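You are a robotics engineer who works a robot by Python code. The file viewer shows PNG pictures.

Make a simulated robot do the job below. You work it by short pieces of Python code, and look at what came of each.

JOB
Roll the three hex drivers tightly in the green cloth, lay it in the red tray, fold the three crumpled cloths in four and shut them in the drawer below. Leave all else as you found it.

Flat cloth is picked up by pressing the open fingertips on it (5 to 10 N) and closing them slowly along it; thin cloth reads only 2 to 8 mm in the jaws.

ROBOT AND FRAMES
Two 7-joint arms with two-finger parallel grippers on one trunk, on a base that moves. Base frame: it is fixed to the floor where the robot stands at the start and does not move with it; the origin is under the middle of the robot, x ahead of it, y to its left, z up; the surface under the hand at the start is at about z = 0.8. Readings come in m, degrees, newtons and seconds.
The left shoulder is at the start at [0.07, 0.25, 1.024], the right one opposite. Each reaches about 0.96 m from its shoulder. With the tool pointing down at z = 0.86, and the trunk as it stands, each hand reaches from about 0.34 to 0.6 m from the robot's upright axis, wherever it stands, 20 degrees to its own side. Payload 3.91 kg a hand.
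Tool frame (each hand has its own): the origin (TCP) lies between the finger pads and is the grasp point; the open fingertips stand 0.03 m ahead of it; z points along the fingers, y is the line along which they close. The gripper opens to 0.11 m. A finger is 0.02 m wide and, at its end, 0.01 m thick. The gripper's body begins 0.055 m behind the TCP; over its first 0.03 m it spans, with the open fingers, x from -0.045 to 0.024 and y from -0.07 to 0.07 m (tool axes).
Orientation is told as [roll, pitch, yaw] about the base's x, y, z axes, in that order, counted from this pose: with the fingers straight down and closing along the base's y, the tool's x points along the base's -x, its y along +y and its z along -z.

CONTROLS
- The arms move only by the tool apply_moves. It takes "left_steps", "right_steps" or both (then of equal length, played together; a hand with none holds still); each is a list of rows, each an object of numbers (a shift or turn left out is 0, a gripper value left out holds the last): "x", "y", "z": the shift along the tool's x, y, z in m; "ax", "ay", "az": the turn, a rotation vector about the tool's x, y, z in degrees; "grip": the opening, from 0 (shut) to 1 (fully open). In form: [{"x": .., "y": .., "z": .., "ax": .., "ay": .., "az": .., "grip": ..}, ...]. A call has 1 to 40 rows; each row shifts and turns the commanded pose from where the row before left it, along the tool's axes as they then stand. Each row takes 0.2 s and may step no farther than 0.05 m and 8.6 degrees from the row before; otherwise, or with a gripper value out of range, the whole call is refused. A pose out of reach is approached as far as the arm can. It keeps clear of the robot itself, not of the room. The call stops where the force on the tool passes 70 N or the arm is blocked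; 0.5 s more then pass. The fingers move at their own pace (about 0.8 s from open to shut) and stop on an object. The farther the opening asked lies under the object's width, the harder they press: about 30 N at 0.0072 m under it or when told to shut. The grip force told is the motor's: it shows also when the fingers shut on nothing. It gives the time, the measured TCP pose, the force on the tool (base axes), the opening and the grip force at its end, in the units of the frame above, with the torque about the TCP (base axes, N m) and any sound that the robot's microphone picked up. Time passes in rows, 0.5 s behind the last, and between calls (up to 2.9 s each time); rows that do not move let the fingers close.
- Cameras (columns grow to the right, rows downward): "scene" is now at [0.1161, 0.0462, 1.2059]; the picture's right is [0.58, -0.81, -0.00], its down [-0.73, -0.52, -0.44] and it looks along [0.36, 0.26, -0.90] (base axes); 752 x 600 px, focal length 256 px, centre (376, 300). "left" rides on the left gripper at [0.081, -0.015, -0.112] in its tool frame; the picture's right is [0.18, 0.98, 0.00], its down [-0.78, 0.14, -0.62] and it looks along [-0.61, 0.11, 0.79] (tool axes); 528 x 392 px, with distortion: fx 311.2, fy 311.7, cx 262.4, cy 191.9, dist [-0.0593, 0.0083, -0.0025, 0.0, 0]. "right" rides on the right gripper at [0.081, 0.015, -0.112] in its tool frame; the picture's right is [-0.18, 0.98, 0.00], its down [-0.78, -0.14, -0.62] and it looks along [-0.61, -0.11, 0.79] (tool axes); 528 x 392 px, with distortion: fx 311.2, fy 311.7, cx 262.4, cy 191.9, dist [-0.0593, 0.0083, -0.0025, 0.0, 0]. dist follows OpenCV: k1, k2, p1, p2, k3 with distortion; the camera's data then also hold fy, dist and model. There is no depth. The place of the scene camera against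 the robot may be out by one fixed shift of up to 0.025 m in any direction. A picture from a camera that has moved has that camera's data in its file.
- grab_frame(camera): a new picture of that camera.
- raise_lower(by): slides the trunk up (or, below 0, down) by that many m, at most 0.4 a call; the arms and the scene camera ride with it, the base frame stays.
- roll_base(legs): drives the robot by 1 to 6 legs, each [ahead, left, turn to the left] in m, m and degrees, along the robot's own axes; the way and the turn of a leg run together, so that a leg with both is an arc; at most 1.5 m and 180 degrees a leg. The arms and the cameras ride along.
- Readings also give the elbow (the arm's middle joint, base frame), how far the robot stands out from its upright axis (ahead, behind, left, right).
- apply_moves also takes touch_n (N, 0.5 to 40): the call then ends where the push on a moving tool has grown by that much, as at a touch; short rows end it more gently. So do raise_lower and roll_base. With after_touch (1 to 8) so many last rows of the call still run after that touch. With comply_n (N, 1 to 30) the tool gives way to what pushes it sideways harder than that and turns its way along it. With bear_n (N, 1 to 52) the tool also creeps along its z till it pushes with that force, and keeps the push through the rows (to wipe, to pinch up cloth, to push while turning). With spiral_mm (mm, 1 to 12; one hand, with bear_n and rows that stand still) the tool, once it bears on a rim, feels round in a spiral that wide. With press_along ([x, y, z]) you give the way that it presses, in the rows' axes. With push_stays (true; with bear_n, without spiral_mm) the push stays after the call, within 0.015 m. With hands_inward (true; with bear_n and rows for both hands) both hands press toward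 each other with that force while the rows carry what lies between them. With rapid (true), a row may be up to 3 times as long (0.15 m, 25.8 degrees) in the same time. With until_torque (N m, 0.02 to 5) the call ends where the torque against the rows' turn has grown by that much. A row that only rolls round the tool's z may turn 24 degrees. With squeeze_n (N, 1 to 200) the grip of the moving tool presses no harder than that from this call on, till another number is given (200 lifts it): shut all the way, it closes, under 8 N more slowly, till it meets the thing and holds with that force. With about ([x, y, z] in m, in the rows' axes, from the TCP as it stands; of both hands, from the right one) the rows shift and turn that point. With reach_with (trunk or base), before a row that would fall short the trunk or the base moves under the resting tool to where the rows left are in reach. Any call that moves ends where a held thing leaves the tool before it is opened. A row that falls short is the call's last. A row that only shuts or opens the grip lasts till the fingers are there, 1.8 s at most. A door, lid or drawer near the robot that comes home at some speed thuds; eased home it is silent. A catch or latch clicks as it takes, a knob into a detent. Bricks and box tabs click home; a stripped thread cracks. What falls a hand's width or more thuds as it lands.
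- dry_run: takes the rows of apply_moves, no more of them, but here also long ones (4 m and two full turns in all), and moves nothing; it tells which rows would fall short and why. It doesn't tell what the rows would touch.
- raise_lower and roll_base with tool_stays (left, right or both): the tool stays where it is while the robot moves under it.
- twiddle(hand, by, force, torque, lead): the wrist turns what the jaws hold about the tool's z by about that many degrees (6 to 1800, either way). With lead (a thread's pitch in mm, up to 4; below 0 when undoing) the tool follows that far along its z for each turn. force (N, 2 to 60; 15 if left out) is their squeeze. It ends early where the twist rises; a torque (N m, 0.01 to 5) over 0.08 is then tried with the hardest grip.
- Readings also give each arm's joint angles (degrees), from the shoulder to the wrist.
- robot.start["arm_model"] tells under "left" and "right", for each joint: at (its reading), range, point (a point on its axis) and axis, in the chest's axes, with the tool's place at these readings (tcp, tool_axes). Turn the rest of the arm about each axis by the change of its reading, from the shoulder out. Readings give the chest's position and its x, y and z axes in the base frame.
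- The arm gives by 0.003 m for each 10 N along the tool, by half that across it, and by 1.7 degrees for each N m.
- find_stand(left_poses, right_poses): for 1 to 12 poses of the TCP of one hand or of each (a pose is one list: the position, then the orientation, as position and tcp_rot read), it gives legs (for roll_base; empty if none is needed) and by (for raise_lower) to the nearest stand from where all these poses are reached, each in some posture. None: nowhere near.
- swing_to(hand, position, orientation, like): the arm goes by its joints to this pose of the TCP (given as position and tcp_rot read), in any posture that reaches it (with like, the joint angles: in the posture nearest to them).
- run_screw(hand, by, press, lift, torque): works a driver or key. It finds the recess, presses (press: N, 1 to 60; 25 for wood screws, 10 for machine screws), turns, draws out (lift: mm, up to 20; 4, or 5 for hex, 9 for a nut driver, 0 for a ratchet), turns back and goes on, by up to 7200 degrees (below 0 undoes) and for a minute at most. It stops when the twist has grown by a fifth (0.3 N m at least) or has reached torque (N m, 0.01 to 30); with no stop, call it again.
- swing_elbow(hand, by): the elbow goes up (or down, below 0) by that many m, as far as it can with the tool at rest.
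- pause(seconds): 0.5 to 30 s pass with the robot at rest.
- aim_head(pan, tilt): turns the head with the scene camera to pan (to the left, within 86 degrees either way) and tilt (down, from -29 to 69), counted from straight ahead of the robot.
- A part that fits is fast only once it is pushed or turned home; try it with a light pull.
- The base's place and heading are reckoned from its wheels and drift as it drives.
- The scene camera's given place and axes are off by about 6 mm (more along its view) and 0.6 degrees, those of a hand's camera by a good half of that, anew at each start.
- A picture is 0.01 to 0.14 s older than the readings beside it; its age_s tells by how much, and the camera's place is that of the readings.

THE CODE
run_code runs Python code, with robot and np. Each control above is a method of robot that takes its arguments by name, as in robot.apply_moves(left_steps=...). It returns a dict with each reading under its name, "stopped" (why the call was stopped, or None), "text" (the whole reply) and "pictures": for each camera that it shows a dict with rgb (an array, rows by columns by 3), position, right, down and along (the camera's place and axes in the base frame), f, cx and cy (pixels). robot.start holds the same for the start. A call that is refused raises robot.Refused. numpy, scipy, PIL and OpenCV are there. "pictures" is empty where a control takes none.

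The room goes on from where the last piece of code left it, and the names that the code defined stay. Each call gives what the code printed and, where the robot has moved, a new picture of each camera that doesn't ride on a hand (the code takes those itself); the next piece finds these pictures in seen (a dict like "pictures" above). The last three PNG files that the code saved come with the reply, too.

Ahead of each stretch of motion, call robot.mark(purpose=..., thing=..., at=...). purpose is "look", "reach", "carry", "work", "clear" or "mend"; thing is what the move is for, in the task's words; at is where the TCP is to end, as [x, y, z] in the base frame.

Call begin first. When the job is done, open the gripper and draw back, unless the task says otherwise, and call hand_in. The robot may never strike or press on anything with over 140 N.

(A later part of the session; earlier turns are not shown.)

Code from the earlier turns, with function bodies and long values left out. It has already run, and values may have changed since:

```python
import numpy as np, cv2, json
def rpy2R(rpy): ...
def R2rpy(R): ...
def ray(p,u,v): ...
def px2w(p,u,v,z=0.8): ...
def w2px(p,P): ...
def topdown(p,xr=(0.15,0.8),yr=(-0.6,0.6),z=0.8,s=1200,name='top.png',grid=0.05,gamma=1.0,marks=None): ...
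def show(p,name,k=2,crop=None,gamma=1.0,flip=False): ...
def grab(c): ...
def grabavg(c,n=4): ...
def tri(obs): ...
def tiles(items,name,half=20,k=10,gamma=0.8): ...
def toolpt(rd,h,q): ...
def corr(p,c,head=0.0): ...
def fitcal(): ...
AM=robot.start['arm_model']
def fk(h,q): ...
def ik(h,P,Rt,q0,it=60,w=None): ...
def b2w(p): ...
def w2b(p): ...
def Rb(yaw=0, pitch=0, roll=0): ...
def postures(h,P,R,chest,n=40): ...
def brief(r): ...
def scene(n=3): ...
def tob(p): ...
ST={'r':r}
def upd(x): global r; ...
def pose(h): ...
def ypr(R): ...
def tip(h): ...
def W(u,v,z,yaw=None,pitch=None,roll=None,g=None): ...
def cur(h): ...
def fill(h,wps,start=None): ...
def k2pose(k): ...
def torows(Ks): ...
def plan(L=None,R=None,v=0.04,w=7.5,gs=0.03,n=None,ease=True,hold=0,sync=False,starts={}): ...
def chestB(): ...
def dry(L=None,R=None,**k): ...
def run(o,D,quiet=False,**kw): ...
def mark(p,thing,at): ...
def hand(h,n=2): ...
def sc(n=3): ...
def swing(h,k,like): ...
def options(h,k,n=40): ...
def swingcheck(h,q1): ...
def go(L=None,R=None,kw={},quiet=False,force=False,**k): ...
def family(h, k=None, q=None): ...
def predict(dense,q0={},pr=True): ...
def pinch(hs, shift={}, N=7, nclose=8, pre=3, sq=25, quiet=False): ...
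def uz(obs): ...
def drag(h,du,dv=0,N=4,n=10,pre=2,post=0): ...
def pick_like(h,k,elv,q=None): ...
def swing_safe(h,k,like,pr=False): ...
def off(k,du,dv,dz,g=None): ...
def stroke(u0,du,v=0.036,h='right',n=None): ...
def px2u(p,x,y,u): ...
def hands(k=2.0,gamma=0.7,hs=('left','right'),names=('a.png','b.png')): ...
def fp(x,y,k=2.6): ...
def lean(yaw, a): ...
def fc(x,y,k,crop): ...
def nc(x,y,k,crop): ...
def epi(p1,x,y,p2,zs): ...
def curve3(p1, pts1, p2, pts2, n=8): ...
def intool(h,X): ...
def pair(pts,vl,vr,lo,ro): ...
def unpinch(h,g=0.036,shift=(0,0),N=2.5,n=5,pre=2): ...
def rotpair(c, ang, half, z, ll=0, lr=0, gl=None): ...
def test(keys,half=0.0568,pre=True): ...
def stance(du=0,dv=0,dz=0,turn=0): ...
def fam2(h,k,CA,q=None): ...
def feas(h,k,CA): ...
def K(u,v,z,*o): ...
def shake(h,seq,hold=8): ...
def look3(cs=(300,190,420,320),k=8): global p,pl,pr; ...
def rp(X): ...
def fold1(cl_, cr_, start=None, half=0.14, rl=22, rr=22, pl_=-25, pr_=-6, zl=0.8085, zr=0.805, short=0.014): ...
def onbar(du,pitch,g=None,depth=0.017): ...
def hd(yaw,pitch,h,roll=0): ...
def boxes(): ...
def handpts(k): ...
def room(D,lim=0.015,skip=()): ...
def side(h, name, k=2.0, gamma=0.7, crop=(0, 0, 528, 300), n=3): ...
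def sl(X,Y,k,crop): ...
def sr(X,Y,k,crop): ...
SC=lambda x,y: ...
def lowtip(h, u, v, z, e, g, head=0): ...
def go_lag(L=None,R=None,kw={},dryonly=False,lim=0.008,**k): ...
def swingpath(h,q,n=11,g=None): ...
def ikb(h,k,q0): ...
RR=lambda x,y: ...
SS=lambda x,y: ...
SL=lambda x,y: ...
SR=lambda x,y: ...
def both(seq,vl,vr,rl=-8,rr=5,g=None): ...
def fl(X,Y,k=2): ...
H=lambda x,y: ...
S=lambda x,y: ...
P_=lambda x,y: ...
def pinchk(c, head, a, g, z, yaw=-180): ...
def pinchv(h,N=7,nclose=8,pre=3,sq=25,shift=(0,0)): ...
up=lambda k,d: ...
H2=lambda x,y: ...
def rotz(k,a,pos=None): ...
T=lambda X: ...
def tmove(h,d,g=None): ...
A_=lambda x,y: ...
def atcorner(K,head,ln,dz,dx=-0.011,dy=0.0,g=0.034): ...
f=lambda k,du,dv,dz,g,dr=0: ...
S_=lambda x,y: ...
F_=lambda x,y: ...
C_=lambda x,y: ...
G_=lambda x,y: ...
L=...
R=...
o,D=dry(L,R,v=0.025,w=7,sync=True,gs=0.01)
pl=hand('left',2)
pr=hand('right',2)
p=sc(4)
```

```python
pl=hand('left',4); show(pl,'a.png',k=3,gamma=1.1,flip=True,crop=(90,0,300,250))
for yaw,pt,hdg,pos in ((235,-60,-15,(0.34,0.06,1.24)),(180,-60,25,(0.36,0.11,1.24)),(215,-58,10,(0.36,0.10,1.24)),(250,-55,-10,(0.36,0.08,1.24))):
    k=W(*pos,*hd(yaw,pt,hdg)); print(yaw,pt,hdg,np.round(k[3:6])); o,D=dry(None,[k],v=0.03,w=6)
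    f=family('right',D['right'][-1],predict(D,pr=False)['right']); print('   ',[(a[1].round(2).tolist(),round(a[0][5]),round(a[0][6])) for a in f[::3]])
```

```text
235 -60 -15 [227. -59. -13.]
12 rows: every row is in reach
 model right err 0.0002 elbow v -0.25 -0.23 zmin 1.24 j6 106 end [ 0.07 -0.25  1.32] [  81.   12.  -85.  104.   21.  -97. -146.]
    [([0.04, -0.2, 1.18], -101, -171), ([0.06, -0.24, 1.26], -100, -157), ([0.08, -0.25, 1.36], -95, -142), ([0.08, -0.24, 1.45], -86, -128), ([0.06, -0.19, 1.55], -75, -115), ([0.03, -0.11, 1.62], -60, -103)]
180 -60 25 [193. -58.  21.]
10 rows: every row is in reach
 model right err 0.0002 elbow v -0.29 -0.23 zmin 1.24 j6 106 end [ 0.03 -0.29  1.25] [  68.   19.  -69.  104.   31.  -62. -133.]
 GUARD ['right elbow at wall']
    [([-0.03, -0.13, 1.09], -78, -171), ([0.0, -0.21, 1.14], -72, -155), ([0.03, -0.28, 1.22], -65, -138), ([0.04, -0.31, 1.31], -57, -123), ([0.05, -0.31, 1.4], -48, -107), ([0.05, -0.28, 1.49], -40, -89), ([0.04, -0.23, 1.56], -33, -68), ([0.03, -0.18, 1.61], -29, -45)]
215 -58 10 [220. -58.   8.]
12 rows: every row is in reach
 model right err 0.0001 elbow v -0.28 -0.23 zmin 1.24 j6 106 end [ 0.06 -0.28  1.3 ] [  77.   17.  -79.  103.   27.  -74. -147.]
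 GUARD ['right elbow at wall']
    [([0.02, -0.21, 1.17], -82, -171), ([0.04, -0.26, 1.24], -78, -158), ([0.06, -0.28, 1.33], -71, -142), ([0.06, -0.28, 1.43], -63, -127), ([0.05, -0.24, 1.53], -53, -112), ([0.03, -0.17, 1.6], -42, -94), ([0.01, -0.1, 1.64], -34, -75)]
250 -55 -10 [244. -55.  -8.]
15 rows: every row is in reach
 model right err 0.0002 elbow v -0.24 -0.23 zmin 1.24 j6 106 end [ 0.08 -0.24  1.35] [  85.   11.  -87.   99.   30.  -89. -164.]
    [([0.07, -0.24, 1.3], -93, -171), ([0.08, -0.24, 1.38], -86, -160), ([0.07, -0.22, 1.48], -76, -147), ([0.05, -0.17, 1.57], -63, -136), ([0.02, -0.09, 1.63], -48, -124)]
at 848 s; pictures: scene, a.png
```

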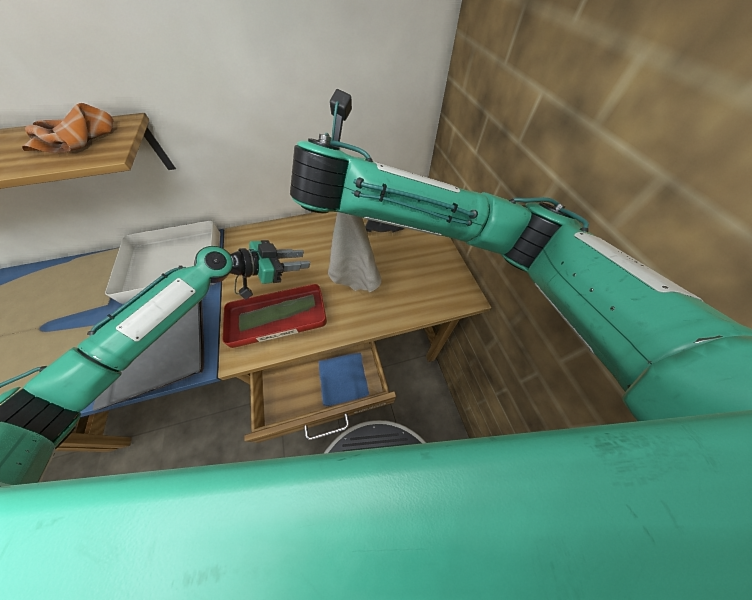

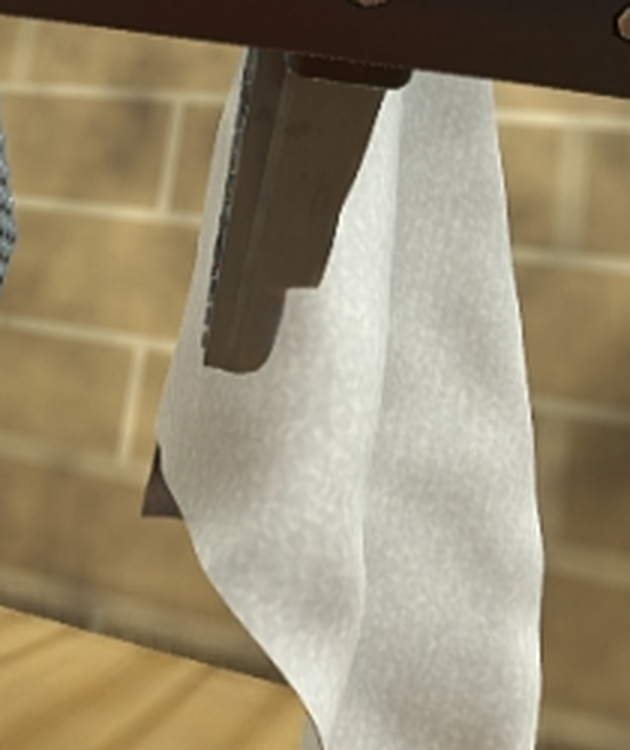

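```python
R=[W(0.335,0.07,1.24,*hd(248,-55,-12))]
L=[W(0.36,0.215,1.01,*hd(0,-65,-92),0.036)]
o,D=dry(L,R,v=0.02,w=5); room(D,0.04)
mark('reach','white cloth: second corner',[0.36,0.14,1.0])
go(L,R,v=0.02,w=5,hold=6)
pl=hand('left',2); pr=hand('right',2); p=sc(4)
show(pl,'a.png',k=2,gamma=1.0,flip=True); show(p,'b.png',k=6,crop=(270,150,430,330),gamma=0.8); show(pr,'c.png',k=2,gamma=0.8)
```

```text
17 rows: every row is in reach
 model left err 0.0001 elbow v 0.58 0.62 zmin 1.13 j6 65 end [0.04 0.58 1.14] [ 37.  39. -41.  73. 115. -65. -82.]
 model right err 0.0002 elbow v -0.25 -0.23 zmin 1.24 j6 106 end [ 0.07 -0.25  1.34] [  84.   13.  -86.  103.   29.  -94. -160.]
  shelf distance 0.195
  left {}
  right {}
  hands apart 0.168 3
t=852.5 stop=None base=[-0.2985, 0.1901, -18.6] chest z=1.3848
 left: P[0.361  0.2419 1.0226] tip[0.3599 0.2146 1.01  ] rpy[  0.  -65.2 -92.2] F[-0.4 -0.3 -0.4] op=0.0348 gf=0.0 el[0.03 0.58 1.14] q[ 37  39 -42  74 115 -64 -82]
 right: P[0.3112 0.0751 1.2575] tip[0.3352 0.07   1.2403] rpy[  52.8   18.2 -115.4] F[ 1.4 -1.2 -0.8] op=0.0018 gf=30.2 el[ 0.07 -0.25  1.36] q[  87   13  -89  104   32  -93 -156]
  | left joints allow a turn about the tool's z of: [90.0, -270.0]
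  | right joints allow a turn about the tool's z of: [220.0, -60.0]
  | stops so far: 1
at 853 s; pictures: scene, a.png, b.png, c.png
```

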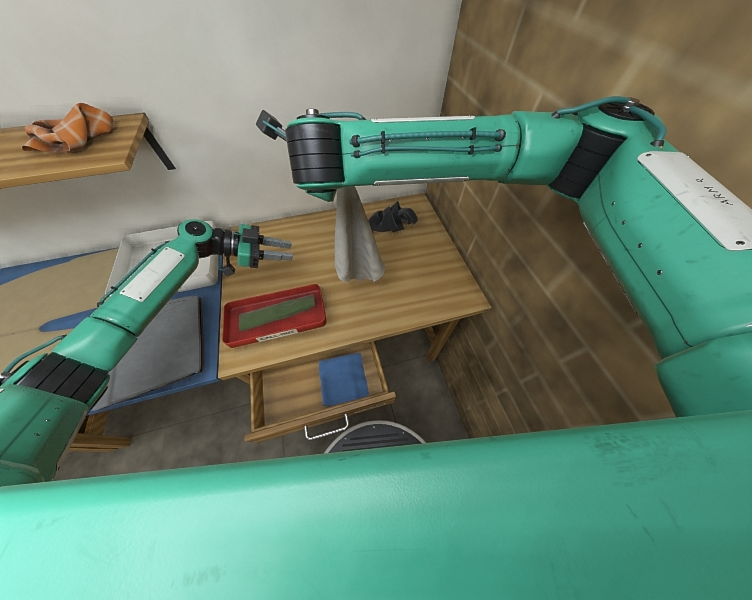

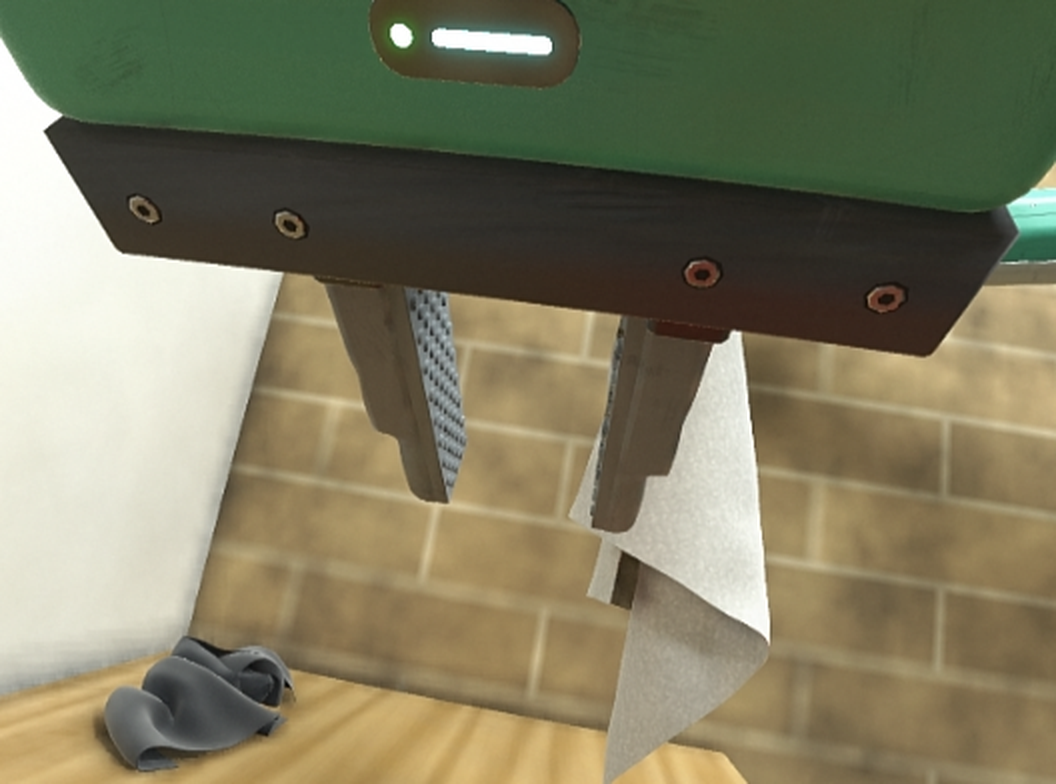

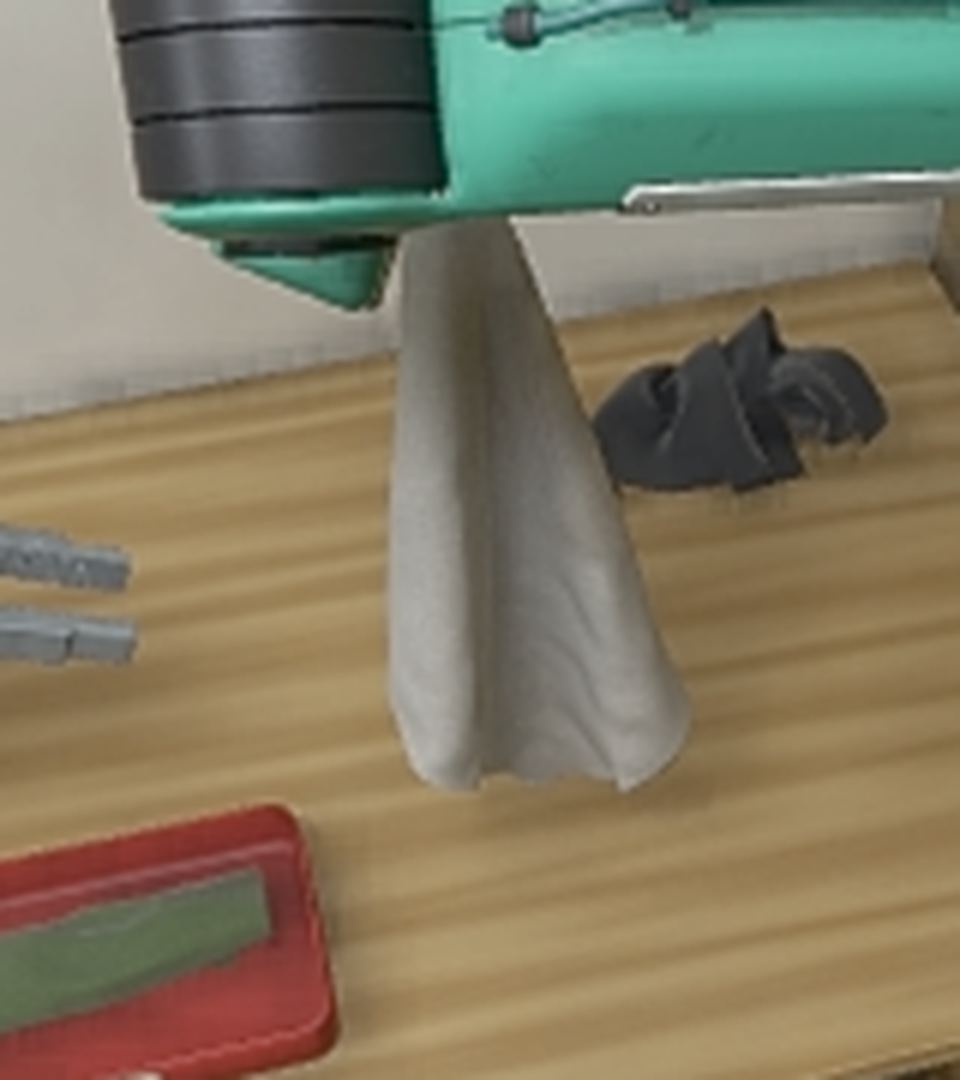

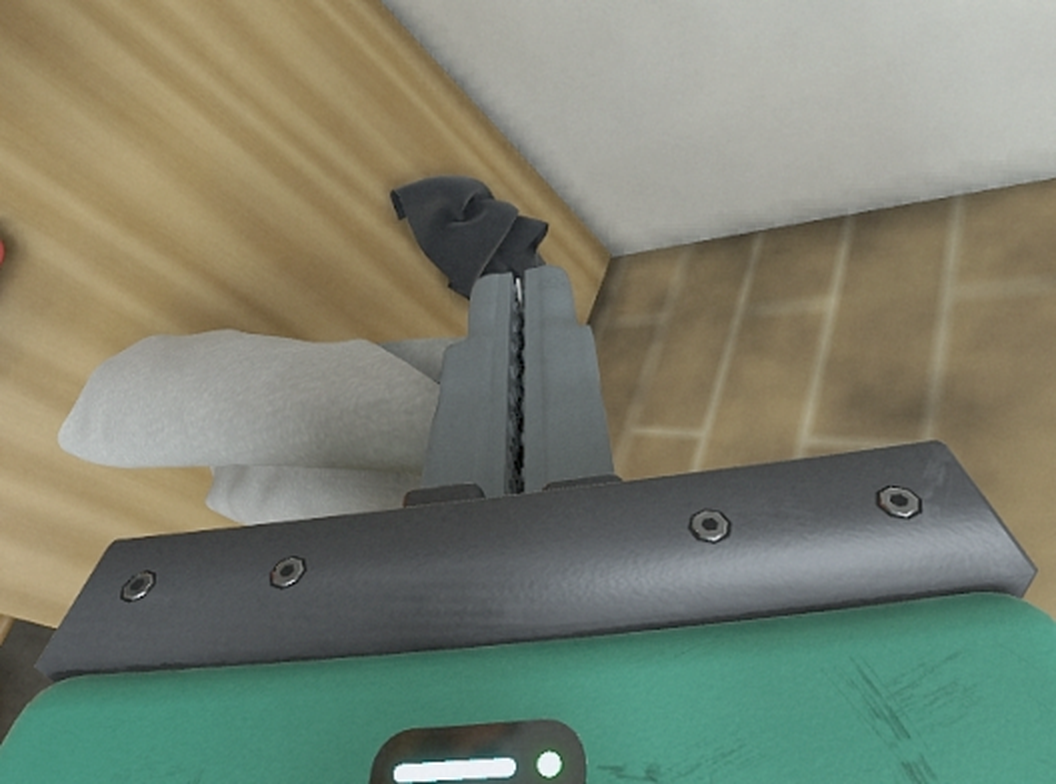

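```python
print(cur('left').round(3),cur('right').round(3))
pl=hand('left',4); pr=hand('right',4); p=sc(6)
show(pl,'a.png',k=2,gamma=0.9,flip=True); show(pr,'b.png',k=2,gamma=0.8,flip=True); show(p,'c.png',k=1.6,gamma=0.8)
print(pl['position'],pr['position'],p['position'])
```

```text
[  0.36    0.215   1.01  -95.233   4.749 -65.109   0.036] [  0.335   0.07    1.24  240.573 -54.342  -9.85    0.   ]
[0.35081513 0.37840512 0.9963    ] [0.25942887 0.15791657 1.3577    ] [-0.17863152  0.12516289  1.54859709]
at 853 s; pictures: a.png, b.png, c.png
```

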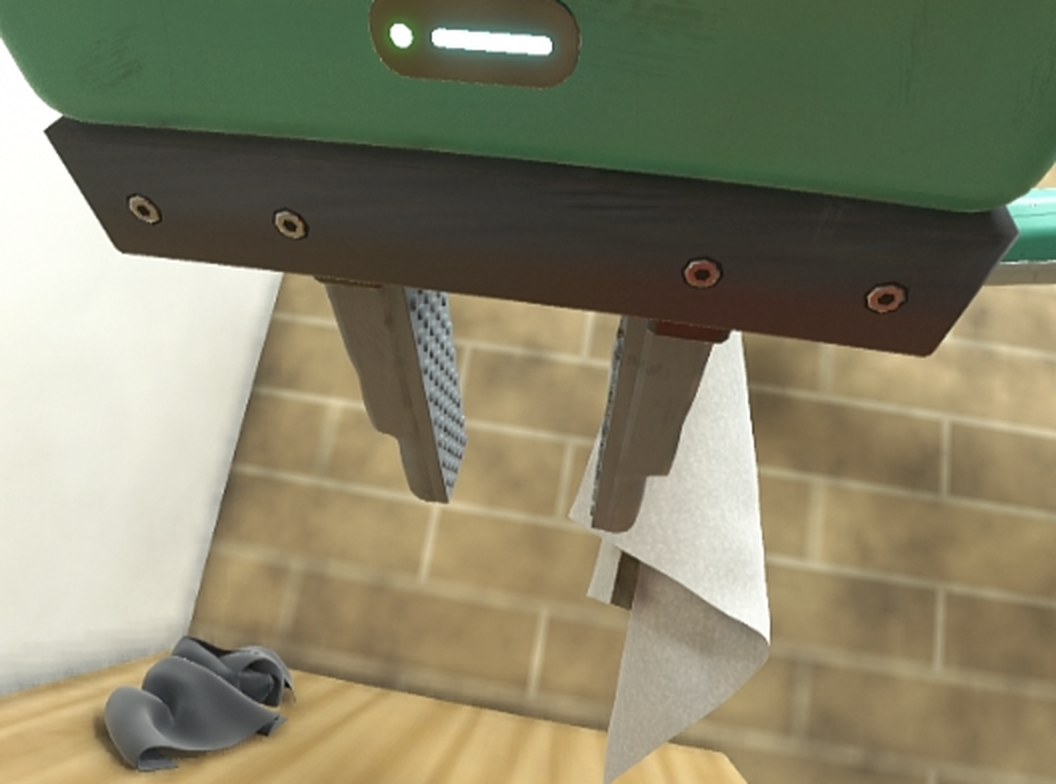

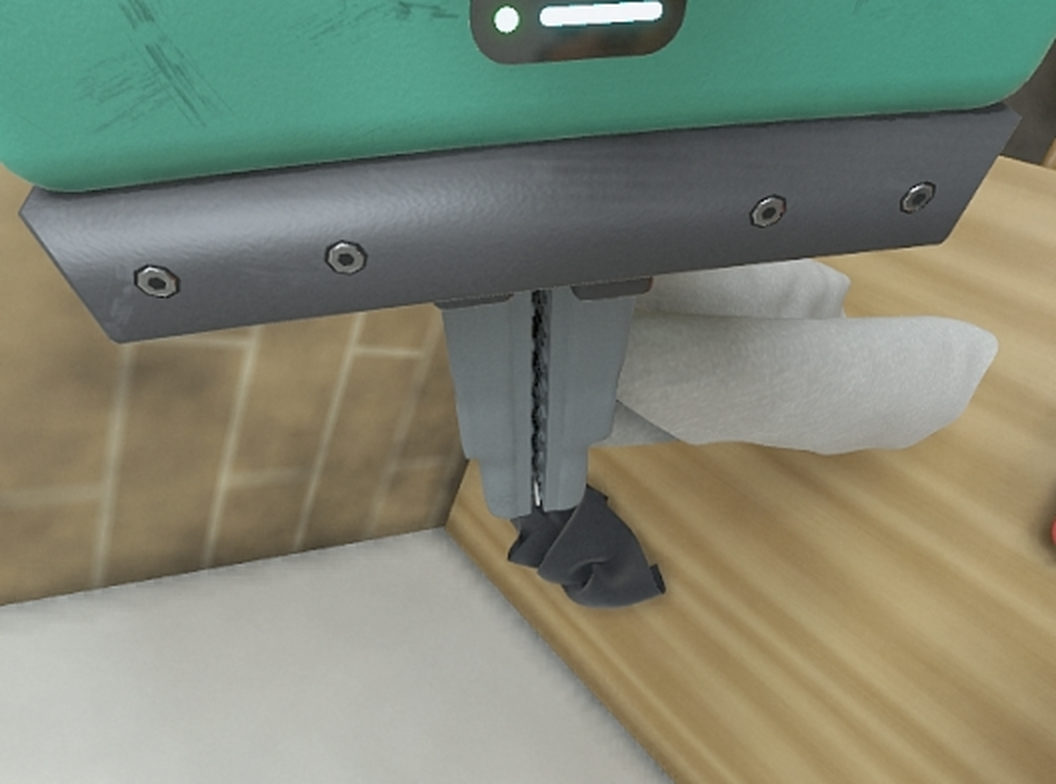

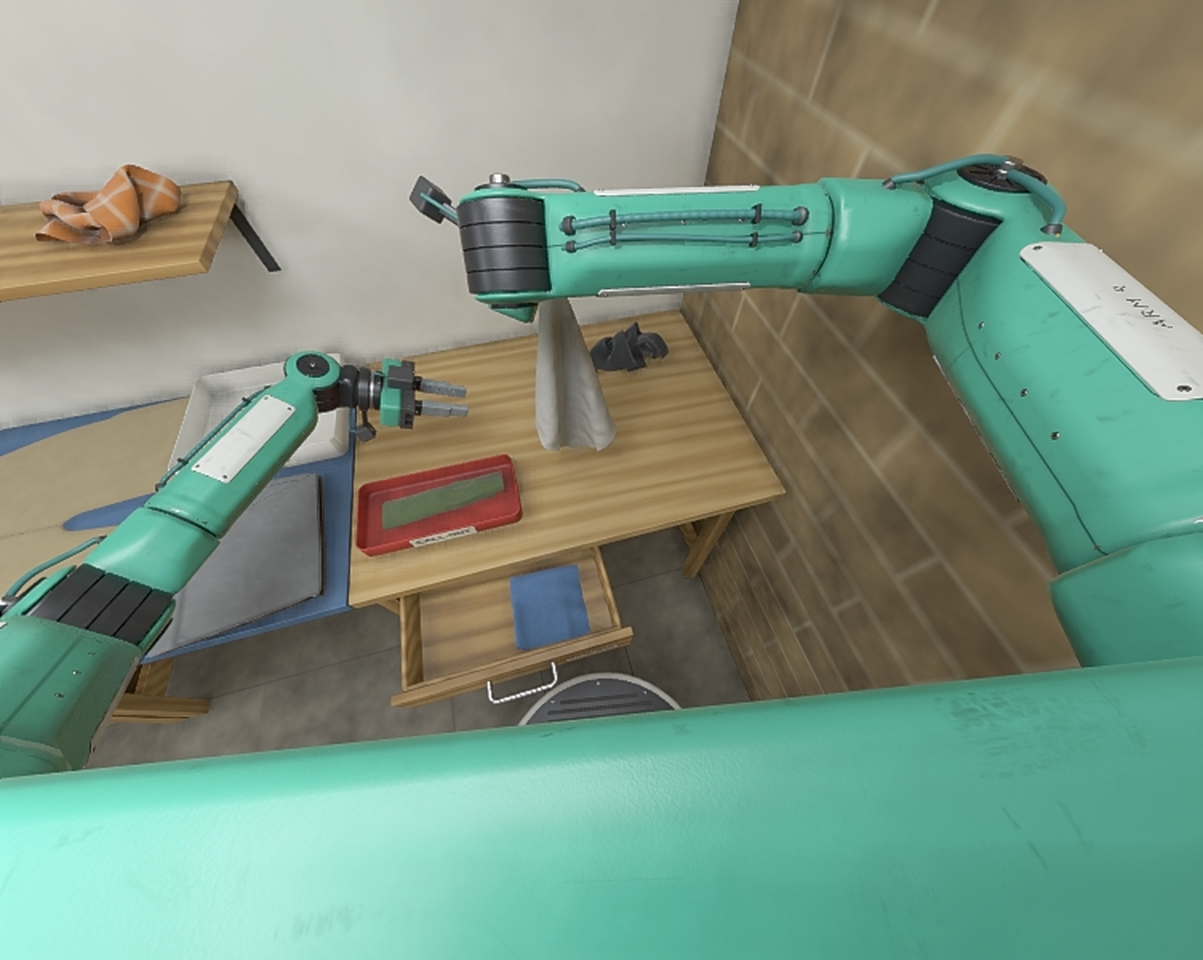

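```python
for h in ['left','right']:
    print(h,[j['range'] for j in robot.start['arm_model'][h]['joints']] if 'joints' in robot.start['arm_model'][h] else robot.start['arm_model'][h].keys())
print(ST['r']['left_joint angles'],ST['r']['right_joint angles'])
k=cur('right')
for pos,a in [((0.25,0.15,1.26),40),((0.22,0.18,1.26),50),((0.2,0.2,1.26),60),((0.25,0.22,1.26),55),((0.18,0.22,1.26),70)]:
    print(pos,a)
    try: o,D=dry(R=[rotz(k,a,pos)])
    except Exception as e: print(e)
```

```text
left dict_keys(['at', 'range', 'point', 'axis', 'slides', 'tcp', 'tool_axes'])
right dict_keys(['at', 'range', 'point', 'axis', 'slides', 'tcp', 'tool_axes'])
[37.1, 39.3, -41.7, 74.1, 115.2, -64.1, -81.5] [87.1, 13.0, -89.4, 104.2, 32.1, -92.7, -156.4]
(0.25, 0.15, 1.26) 40
7 rows: every row is in reach
 model right err 0.0 elbow v -0.3 -0.25 zmin 1.36 j6 92 end [ 0.05 -0.3   1.42] [  96.   20.  -96.  118.   40.  -62. -171.]
 GUARD ['right elbow at wall']
(0.22, 0.18, 1.26) 50
9 rows: every row is in reach
 model right err 0.0002 elbow v -0.29 -0.25 zmin 1.36 j6 92 end [ 0.05 -0.29  1.46] [ 102.   19. -101.  120.   42.  -52. -171.]
 GUARD ['right elbow at wall']
(0.2, 0.2, 1.26) 60
10 rows: every row is in reach
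 model right err 0.0001 elbow v -0.29 -0.25 zmin 1.36 j6 92 end [ 0.04 -0.28  1.51] [ 109.   18. -108.  120.   43.  -38. -171.]
 GUARD ['right elbow at wall']
(0.25, 0.22, 1.26) 55
10 rows: every row is in reach
 model right err 0.0001 elbow v -0.27 -0.25 zmin 1.36 j6 92 end [ 0.06 -0.25  1.5 ] [ 108.   13. -108.  111.   45.  -39. -171.]
 GUARD ['right elbow at wall']
(0.18, 0.22, 1.26) 70
12 rows: every row is in reach
 model right err 0.0001 elbow v -0.28 -0.25 zmin 1.36 j6 92 end [ 0.04 -0.26  1.54] [ 115.   15. -114.  119.   42.  -25. -171.]
 GUARD ['right elbow at wall']
at 853 s; pictures: scene
```

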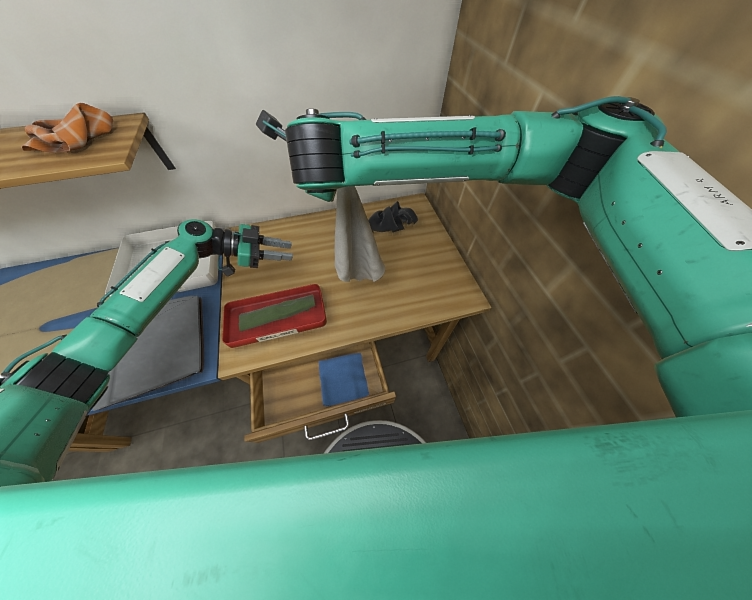

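```python
show(pl,'a.png',k=5,gamma=0.9,flip=True,crop=(120,0,260,240)); show(pr,'b.png',k=4,gamma=0.8,flip=True,crop=(10,120,290,280))
def F(X,Y): return (527-(X/2-0.25),391-(Y/2-0.25))
# epipolar lines of left-cam points in the right cam, by v
for nm,q in [('S1',(570,517)),('m1',(650,560)),('m2',(720,600)),('lobe',(768,640)),('S2',(588,597))]:
    d=ray(pl,*F(*q)); o=np.array(pl['position'])
    print(nm)
    for v in (0.14,0.12,0.10,0.08,0.06,0.04,0.02):
        X=o+d*(v-o[1])/d[1]; a=w2px(pr,X); b=w2px(p,X)
        print('  ',X.round(3),'R',(np.array([527-a[0],391-a[1]])*2).round(),'S',(b*1.6).round(),round(np.linalg.norm(X-[0.33,0.07,1.245]),3))
```

```text
S1
   [0.346 0.14  1.007] R [940. 540.] S [511. 399.] 0.249
   [0.346 0.12  1.008] R [901. 515.] S [522. 397.] 0.243
   [0.345 0.1   1.009] R [864. 491.] S [533. 394.] 0.239
   [0.345 0.08  1.01 ] R [829. 469.] S [544. 392.] 0.236
   [0.345 0.06  1.011] R [797. 449.] S [555. 390.] 0.235
   [0.344 0.04  1.012] R [766. 429.] S [566. 387.] 0.236
   [0.344 0.02  1.012] R [736. 411.] S [577. 385.] 0.238
m1
   [0.315 0.14  0.996] R [981. 484.] S [515. 417.] 0.259
   [0.312 0.12  0.996] R [944. 456.] S [526. 416.] 0.254
   [0.308 0.1   0.996] R [909. 430.] S [538. 414.] 0.252
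   [0.305 0.08  0.996] R [876. 405.] S [549. 413.] 0.25
   [0.302 0.06  0.996] R [844. 382.] S [561. 412.] 0.251
   [0.299 0.04  0.996] R [815. 360.] S [572. 411.] 0.253
   [0.296 0.02  0.996] R [786. 340.] S [584. 410.] 0.256
m2
   [0.288 0.14  0.986] R [1017.  435.] S [518. 432.] 0.272
   [0.282 0.12  0.985] R [981. 405.] S [530. 432.] 0.269
   [0.277 0.1   0.984] R [947. 376.] S [542. 432.] 0.268
   [0.272 0.08  0.983] R [916. 350.] S [554. 432.] 0.268
   [0.266 0.06  0.983] R [885. 325.] S [566. 433.] 0.27
   [0.261 0.04  0.982] R [857. 301.] S [578. 433.] 0.274
   [0.256 0.02  0.981] R [830. 279.] S [590. 433.] 0.279
lobe
   [0.269 0.14  0.975] R [1041.  402.] S [521. 444.] 0.286
   [0.262 0.12  0.973] R [1007.  370.] S [533. 445.] 0.285
   [0.255 0.1   0.971] R [975. 340.] S [546. 446.] 0.285
   [0.248 0.08  0.969] R [945. 313.] S [558. 448.] 0.288
   [0.241 0.06  0.968] R [916. 287.] S [570. 449.] 0.291
   [0.235 0.04  0.966] R [889. 262.] S [582. 450.] 0.296
   [0.228 0.02  0.964] R [863. 239.] S [594. 451.] 0.303
S2
   [0.335 0.14  0.979] R [962. 514.] S [514. 414.] 0.275
   [0.334 0.12  0.978] R [926. 489.] S [526. 413.] 0.272
   [0.333 0.1   0.977] R [893. 466.] S [537. 412.] 0.27
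   [0.331 0.08  0.975] R [861. 445.] S [548. 411.] 0.27
   [0.33  0.06  0.974] R [832. 424.] S [558. 409.] 0.271
   [0.329 0.04  0.972] R [804. 405.] S [569. 408.] 0.274
   [0.328 0.02  0.971] R [778. 388.] S [580. 407.] 0.279
at 853 s; pictures: a.png, b.png
```

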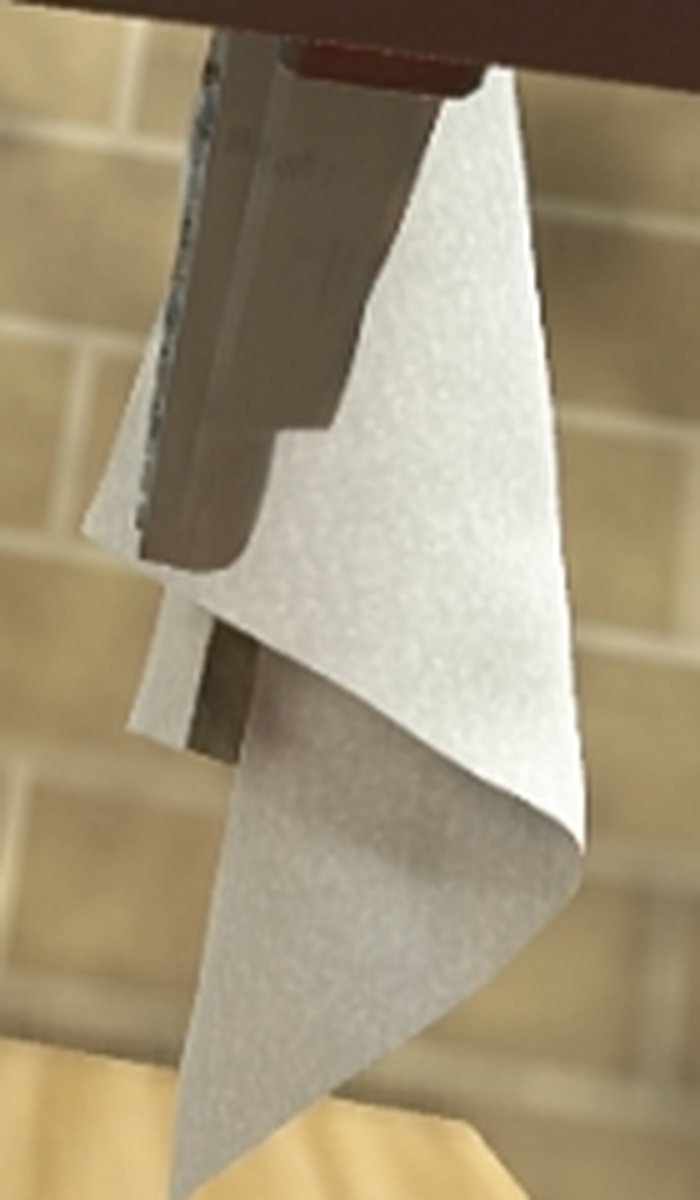

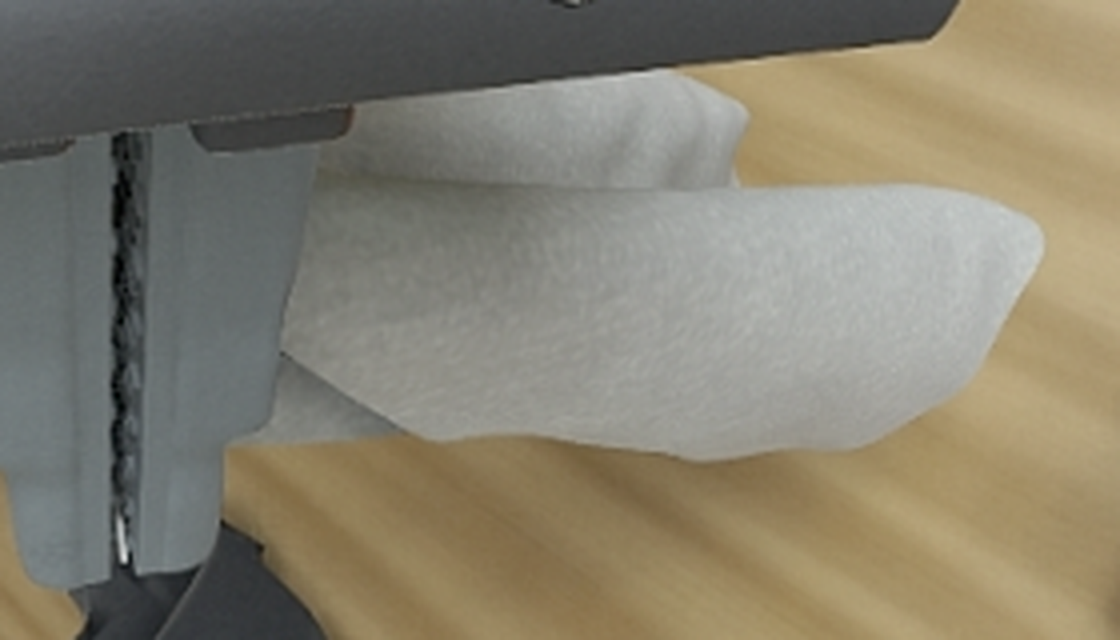

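```python
print(AM['right']['range'],AM['left']['range'])
for pos,o in [((0.39,0.02,1.25),hd(115,-55,-30)),((0.39,0.02,1.25),hd(120,-60,-40)),((0.39,0.0,1.25),hd(100,-50,-25)),((0.40,0.02,1.25),hd(100,-55,-20))]:
    print(pos,o.round())
    try: o_,D=dry(R=[W(*pos,*o)],L=[W(0.25,0.17,1.005,*hd(0,-66,-50))],w=7); room(D)
    except Exception as e: print(e)
```

```text
[[-66.0, 170.0], [-23.0, 147.0], [-147.0, 147.0], [2.0, 144.0], [-164.0, 164.0], [-115.0, 115.0], [-172.0, 172.0]] [[-66.0, 170.0], [-23.0, 147.0], [-147.0, 147.0], [2.0, 144.0], [-164.0, 164.0], [-115.0, 115.0], [-172.0, 172.0]]
(0.39, 0.02, 1.25) [ 97. -51. -24.]
23 rows: every row is in reach
 model left err 0.0001 elbow v 0.58 0.65 zmin 1.07 j6 64 end [-0.11  0.61  1.07] [  6.  40. -34. 116.  31. -30.   5.]
 model right err 0.0001 elbow v -0.25 -0.17 zmin 1.21 j6 106 end [ 0.06 -0.17  1.21] [  62.    0.  -55.   89.   -2. -106.  -50.]
  shelf distance 0.195
  left {}
  right {}
  hands apart 0.182 8
(0.39, 0.02, 1.25) [ 97. -53. -34.]
23 rows: every row is in reach
 model left err 0.0001 elbow v 0.58 0.65 zmin 1.07 j6 64 end [-0.11  0.61  1.07] [  6.  40. -34. 116.  31. -30.   5.]
 model right err 0.0002 elbow v -0.25 -0.15 zmin 1.22 j6 111 end [ 0.06 -0.15  1.22] [  64.   -2.  -60.   84.   -8. -111.  -47.]
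  shelf distance 0.195
  left {}
  right {}
  hands apart 0.177 9
(0.39, 0.0, 1.25) [ 83. -47. -19.]
25 rows: every row is in reach
 model left err 0.0002 elbow v 0.58 0.65 zmin 1.07 j6 64 end [-0.11  0.61  1.07] [  6.  40. -34. 116.  31. -30.   5.]
 model right err 0.0001 elbow v -0.25 -0.17 zmin 1.19 j6 105 end [ 0.05 -0.17  1.19] [  59.    2.  -48.   91.    1. -105.  -43.]
  shelf distance 0.195
  left {}
  right {}
  hands apart 0.19 8
(0.4, 0.02, 1.25) [ 88. -53. -16.]
24 rows: every row is in reach
 model left err 0.0001 elbow v 0.58 0.65 zmin 1.07 j6 64 end [-0.11  0.61  1.07] [  6.  40. -34. 116.  31. -30.   5.]
 model right err 0.0001 elbow v -0.25 -0.17 zmin 1.18 j6 99 end [ 0.04 -0.17  1.18] [ 58.   1. -50.  92.  -2. -99. -45.]
  shelf distance 0.195
  left {}
  right {}
  hands apart 0.185 8
at 853 s; pictures: scene
```

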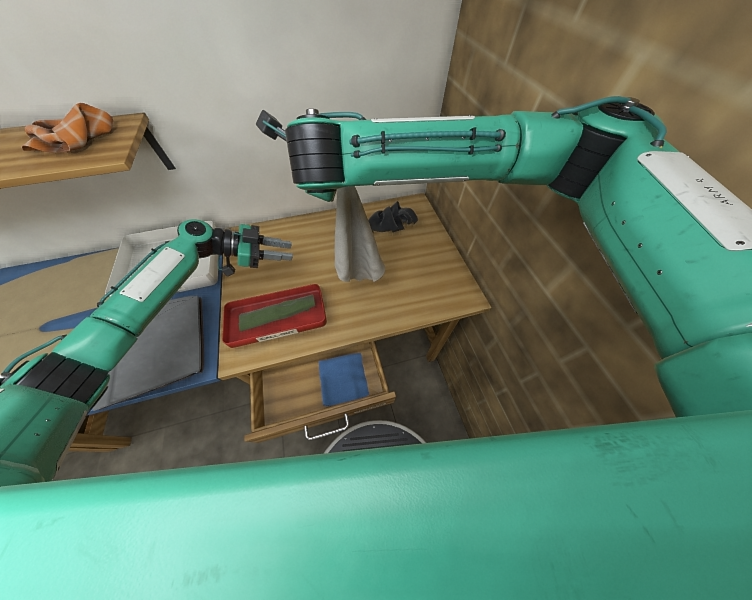

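```python
mark('reach','corner of the white cloth',[0.25,0.17,1.005])
go(R=[W(0.39,0.01,1.25,*hd(100,-50,-25))],L=[W(0.25,0.17,1.005,*hd(0,-66,-50))],w=7,hold=4)
pl=hand('left',4); pr=hand('right',4); p=sc(6)
show(pl,'a.png',k=2,gamma=0.9,flip=True); show(pr,'b.png',k=2,gamma=0.8,flip=True); show(p,'c.png',k=5,gamma=0.9,crop=(270,130,450,330))
```

```text
t=858.4 stop=None base=[-0.2985, 0.1901, -18.6] chest z=1.3852
 left: P[0.2321 0.1911 1.0166] tip[0.2497 0.1701 1.0044] rpy[  0.2 -65.9 -50.2] F[-0.  -0.4  0.1] op=0.0348 gf=0.0 el[-0.12  0.61  1.07] q[  6  39 -33 116  32 -30   4]
 right: P[0.3682 0.0198 1.2688] tip[0.3892 0.01   1.2497] rpy[-50.    8.   71.6] F[ 1.2 -0.6 -0.6] op=0.0018 gf=30.0 el[ 0.04 -0.17  1.19] q[  59    1  -48   92    0 -105  -43]
  | left joints allow a turn about the tool's z of: [300.0, -160.0]
  | right joints allow a turn about the tool's z of: [90.0, -180.0]
  | stops so far: 1
at 860 s; pictures: scene, a.png, b.png, c.png
```

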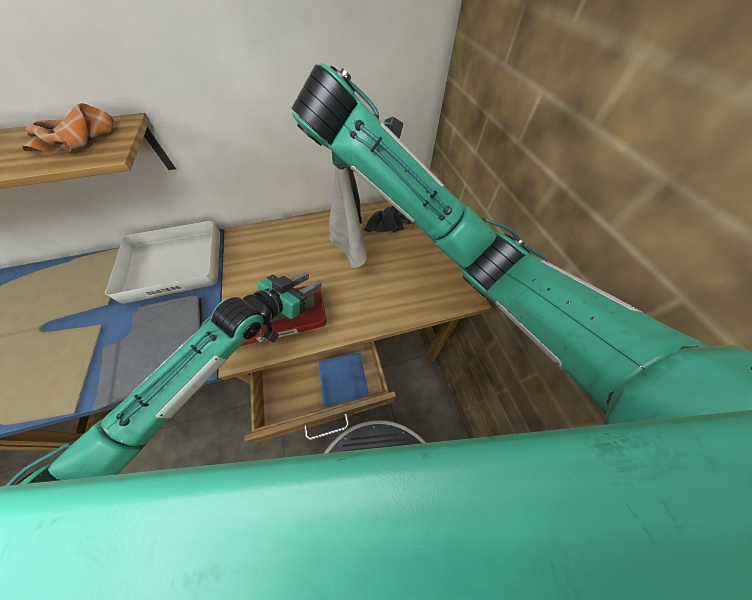

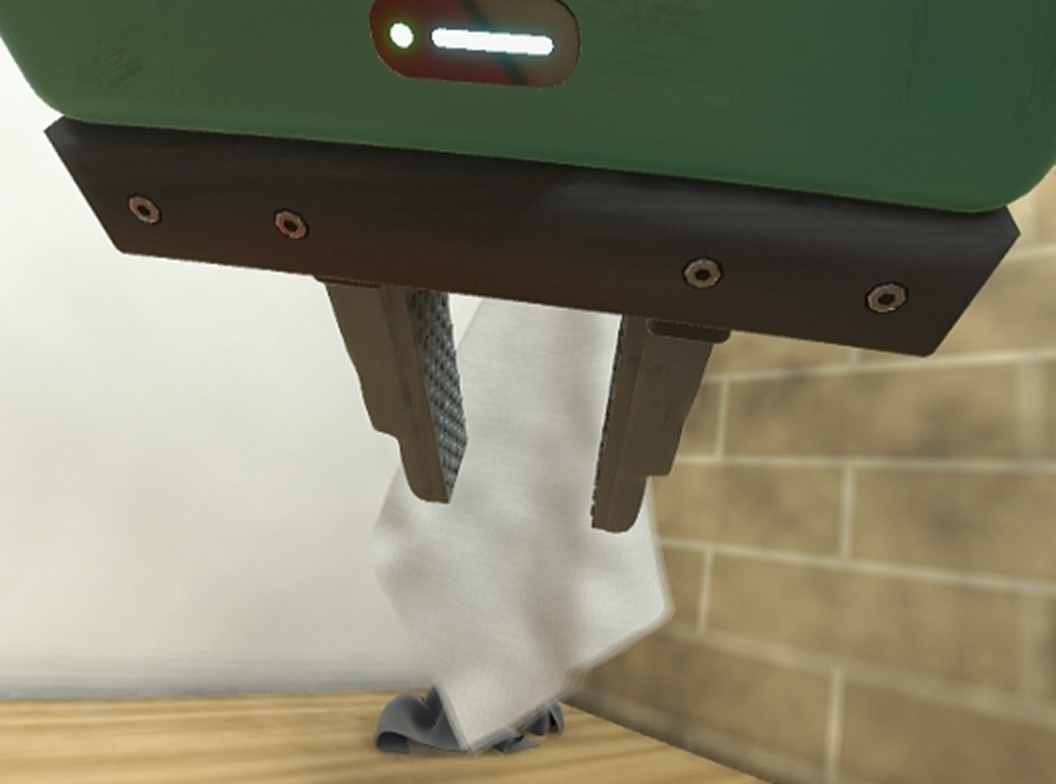

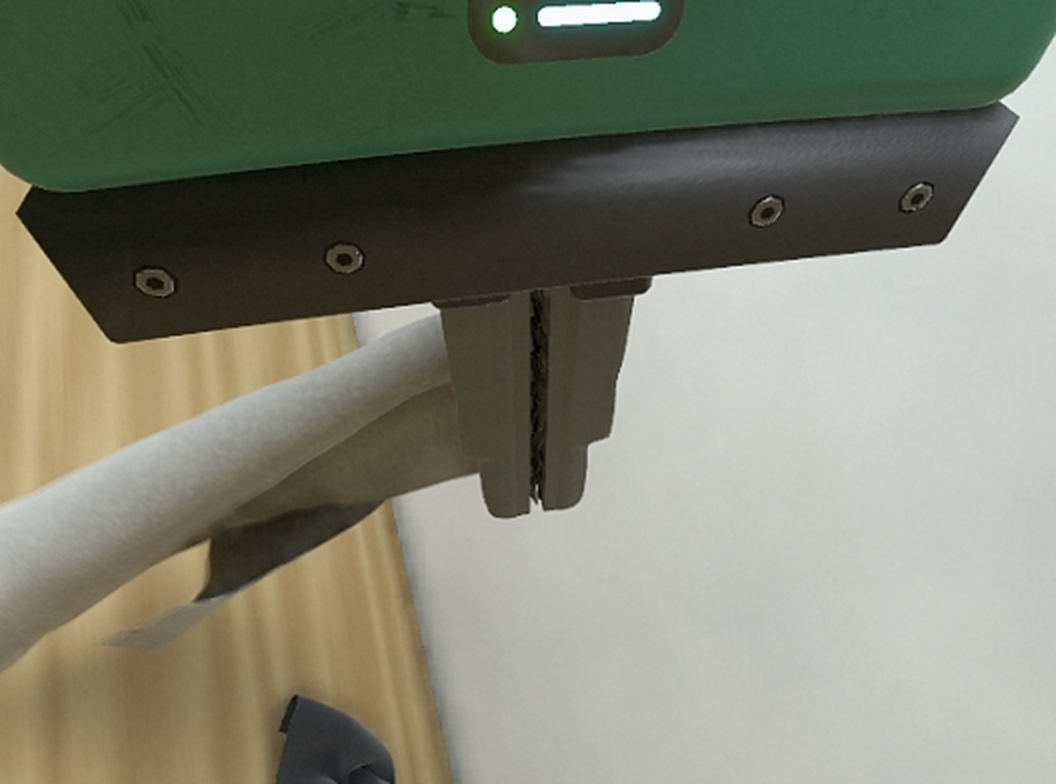

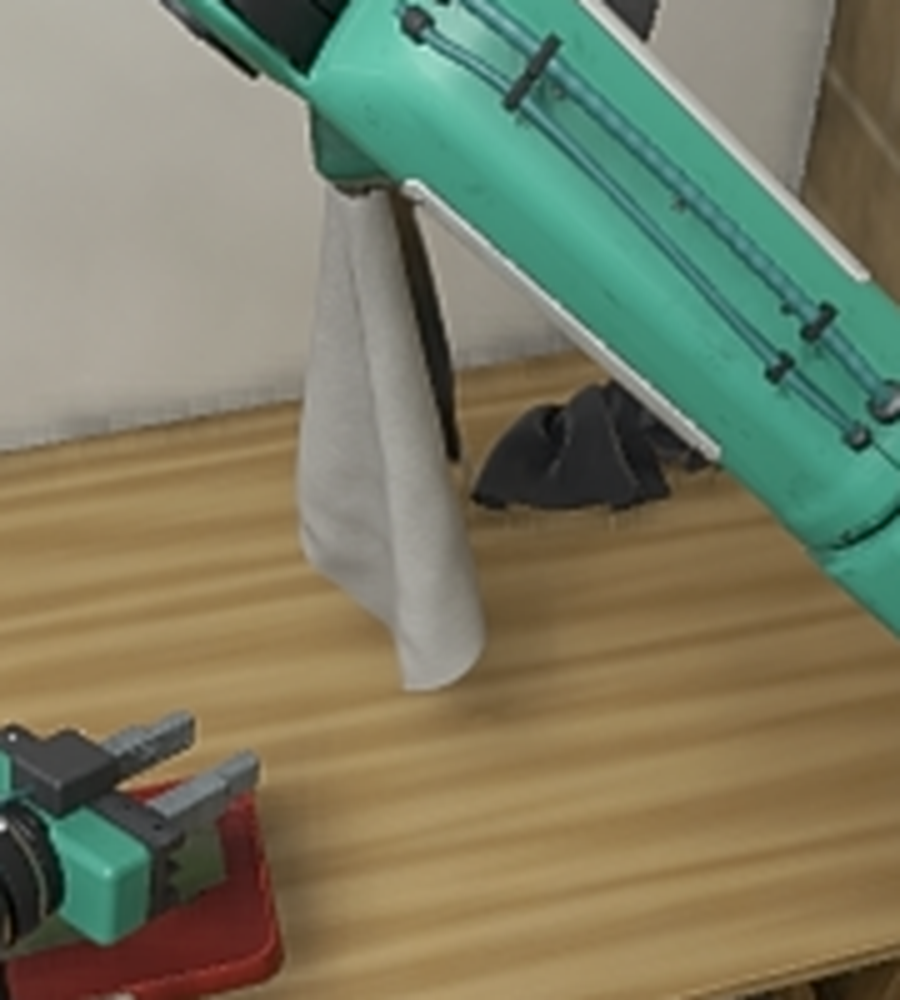

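```python
for zr,pt in [(1.50,-85),(1.48,-80)]:
  for hl in (-20,-35):
    print(zr,pt,hl)
    try:
        o_,D=dry(R=[W(0.40,0.02,zr,*hd(100,pt,-5))],L=[W(0.335,0.09,1.055,*hd(0,-128,hl))],w=7); room(D,0.05)
        print(D['left'][-1].round(2),D['right'][-1].round(2))
    except Exception as e: print(e)
```

```text
1.5 -85 -20
15 rows: every row is in reach
 model left err 0.0 elbow v 0.3 0.61 zmin 0.99 j6 47 end [-0.16  0.3   1.  ] [  7. -10. -11.  73.  -4.  47.  -5.]
 model right err 0.0001 elbow v -0.22 -0.17 zmin 1.19 j6 105 end [ 0.07 -0.22  1.27] [ 72.   7. -47. 101.  -1. -83. -54.]
  shelf distance 0.443
  left {'cam/tray': (0.0408, 13), 'cam/roll': (0.0283, 12), 'wrist/tray': (0.0427, 15)}
  right {}
  hands apart 0.225 0
[   0.34    0.09    1.06   12.63 -129.74  -15.64    0.04] [  0.4    0.02   1.5   99.56 -84.98  -4.98   0.  ]
1.5 -85 -35
15 rows: every row is in reach
 model left err 0.0 elbow v 0.38 0.61 zmin 0.99 j6 47 end [-0.11  0.38  1.  ] [ 11.   5. -25.  73.   7.  47.   3.]
 model right err 0.0001 elbow v -0.22 -0.17 zmin 1.19 j6 105 end [ 0.07 -0.22  1.27] [ 72.   7. -47. 101.  -1. -83. -54.]
  shelf distance 0.443
  left {'cam/tray': (0.0373, 14), 'cam/roll': (0.0186, 12), 'wrist/tray': (0.0289, 15), 'wrist/roll': (0.0371, 15)}
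  right {}
  hands apart 0.225 0
[   0.34    0.09    1.06   23.32 -133.64  -26.87    0.04] [  0.4    0.02   1.5   99.56 -84.98  -4.98   0.  ]
1.48 -80 -20
15 rows: every row is in reach
 model left err 0.0 elbow v 0.3 0.61 zmin 0.99 j6 47 end [-0.16  0.3   1.  ] [  7. -10. -11.  73.  -4.  47.  -5.]
 model right err 0.0001 elbow v -0.21 -0.17 zmin 1.19 j6 105 end [ 0.07 -0.21  1.27] [ 71.   6. -46. 100.   2. -86. -55.]
  shelf distance 0.443
  left {'cam/tray': (0.0408, 13), 'cam/roll': (0.0283, 12), 'wrist/tray': (0.0427, 15)}
  right {}
  hands apart 0.225 0
[   0.34    0.09    1.06   12.63 -129.74  -15.64    0.04] [  0.4    0.02   1.48  99.13 -79.96  -4.92   0.  ]
1.48 -80 -35
15 rows: every row is in reach
 model left err 0.0 elbow v 0.38 0.61 zmin 0.99 j6 47 end [-0.11  0.38  1.  ] [ 11.   5. -25.  73.   7.  47.   3.]
 model right err 0.0001 elbow v -0.21 -0.17 zmin 1.19 j6 105 end [ 0.07 -0.21  1.27] [ 71.   6. -46. 100.   2. -86. -55.]
  shelf distance 0.443
  left {'cam/tray': (0.0373, 14), 'cam/roll': (0.0186, 12), 'wrist/tray': (0.0289, 15), 'wrist/roll': (0.0371, 15)}
  right {}
  hands apart 0.225 0
[   0.34    0.09    1.06   23.32 -133.64  -26.87    0.04] [  0.4    0.02   1.48  99.13 -79.96  -4.92   0.  ]
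at 862 s; pictures: scene
```

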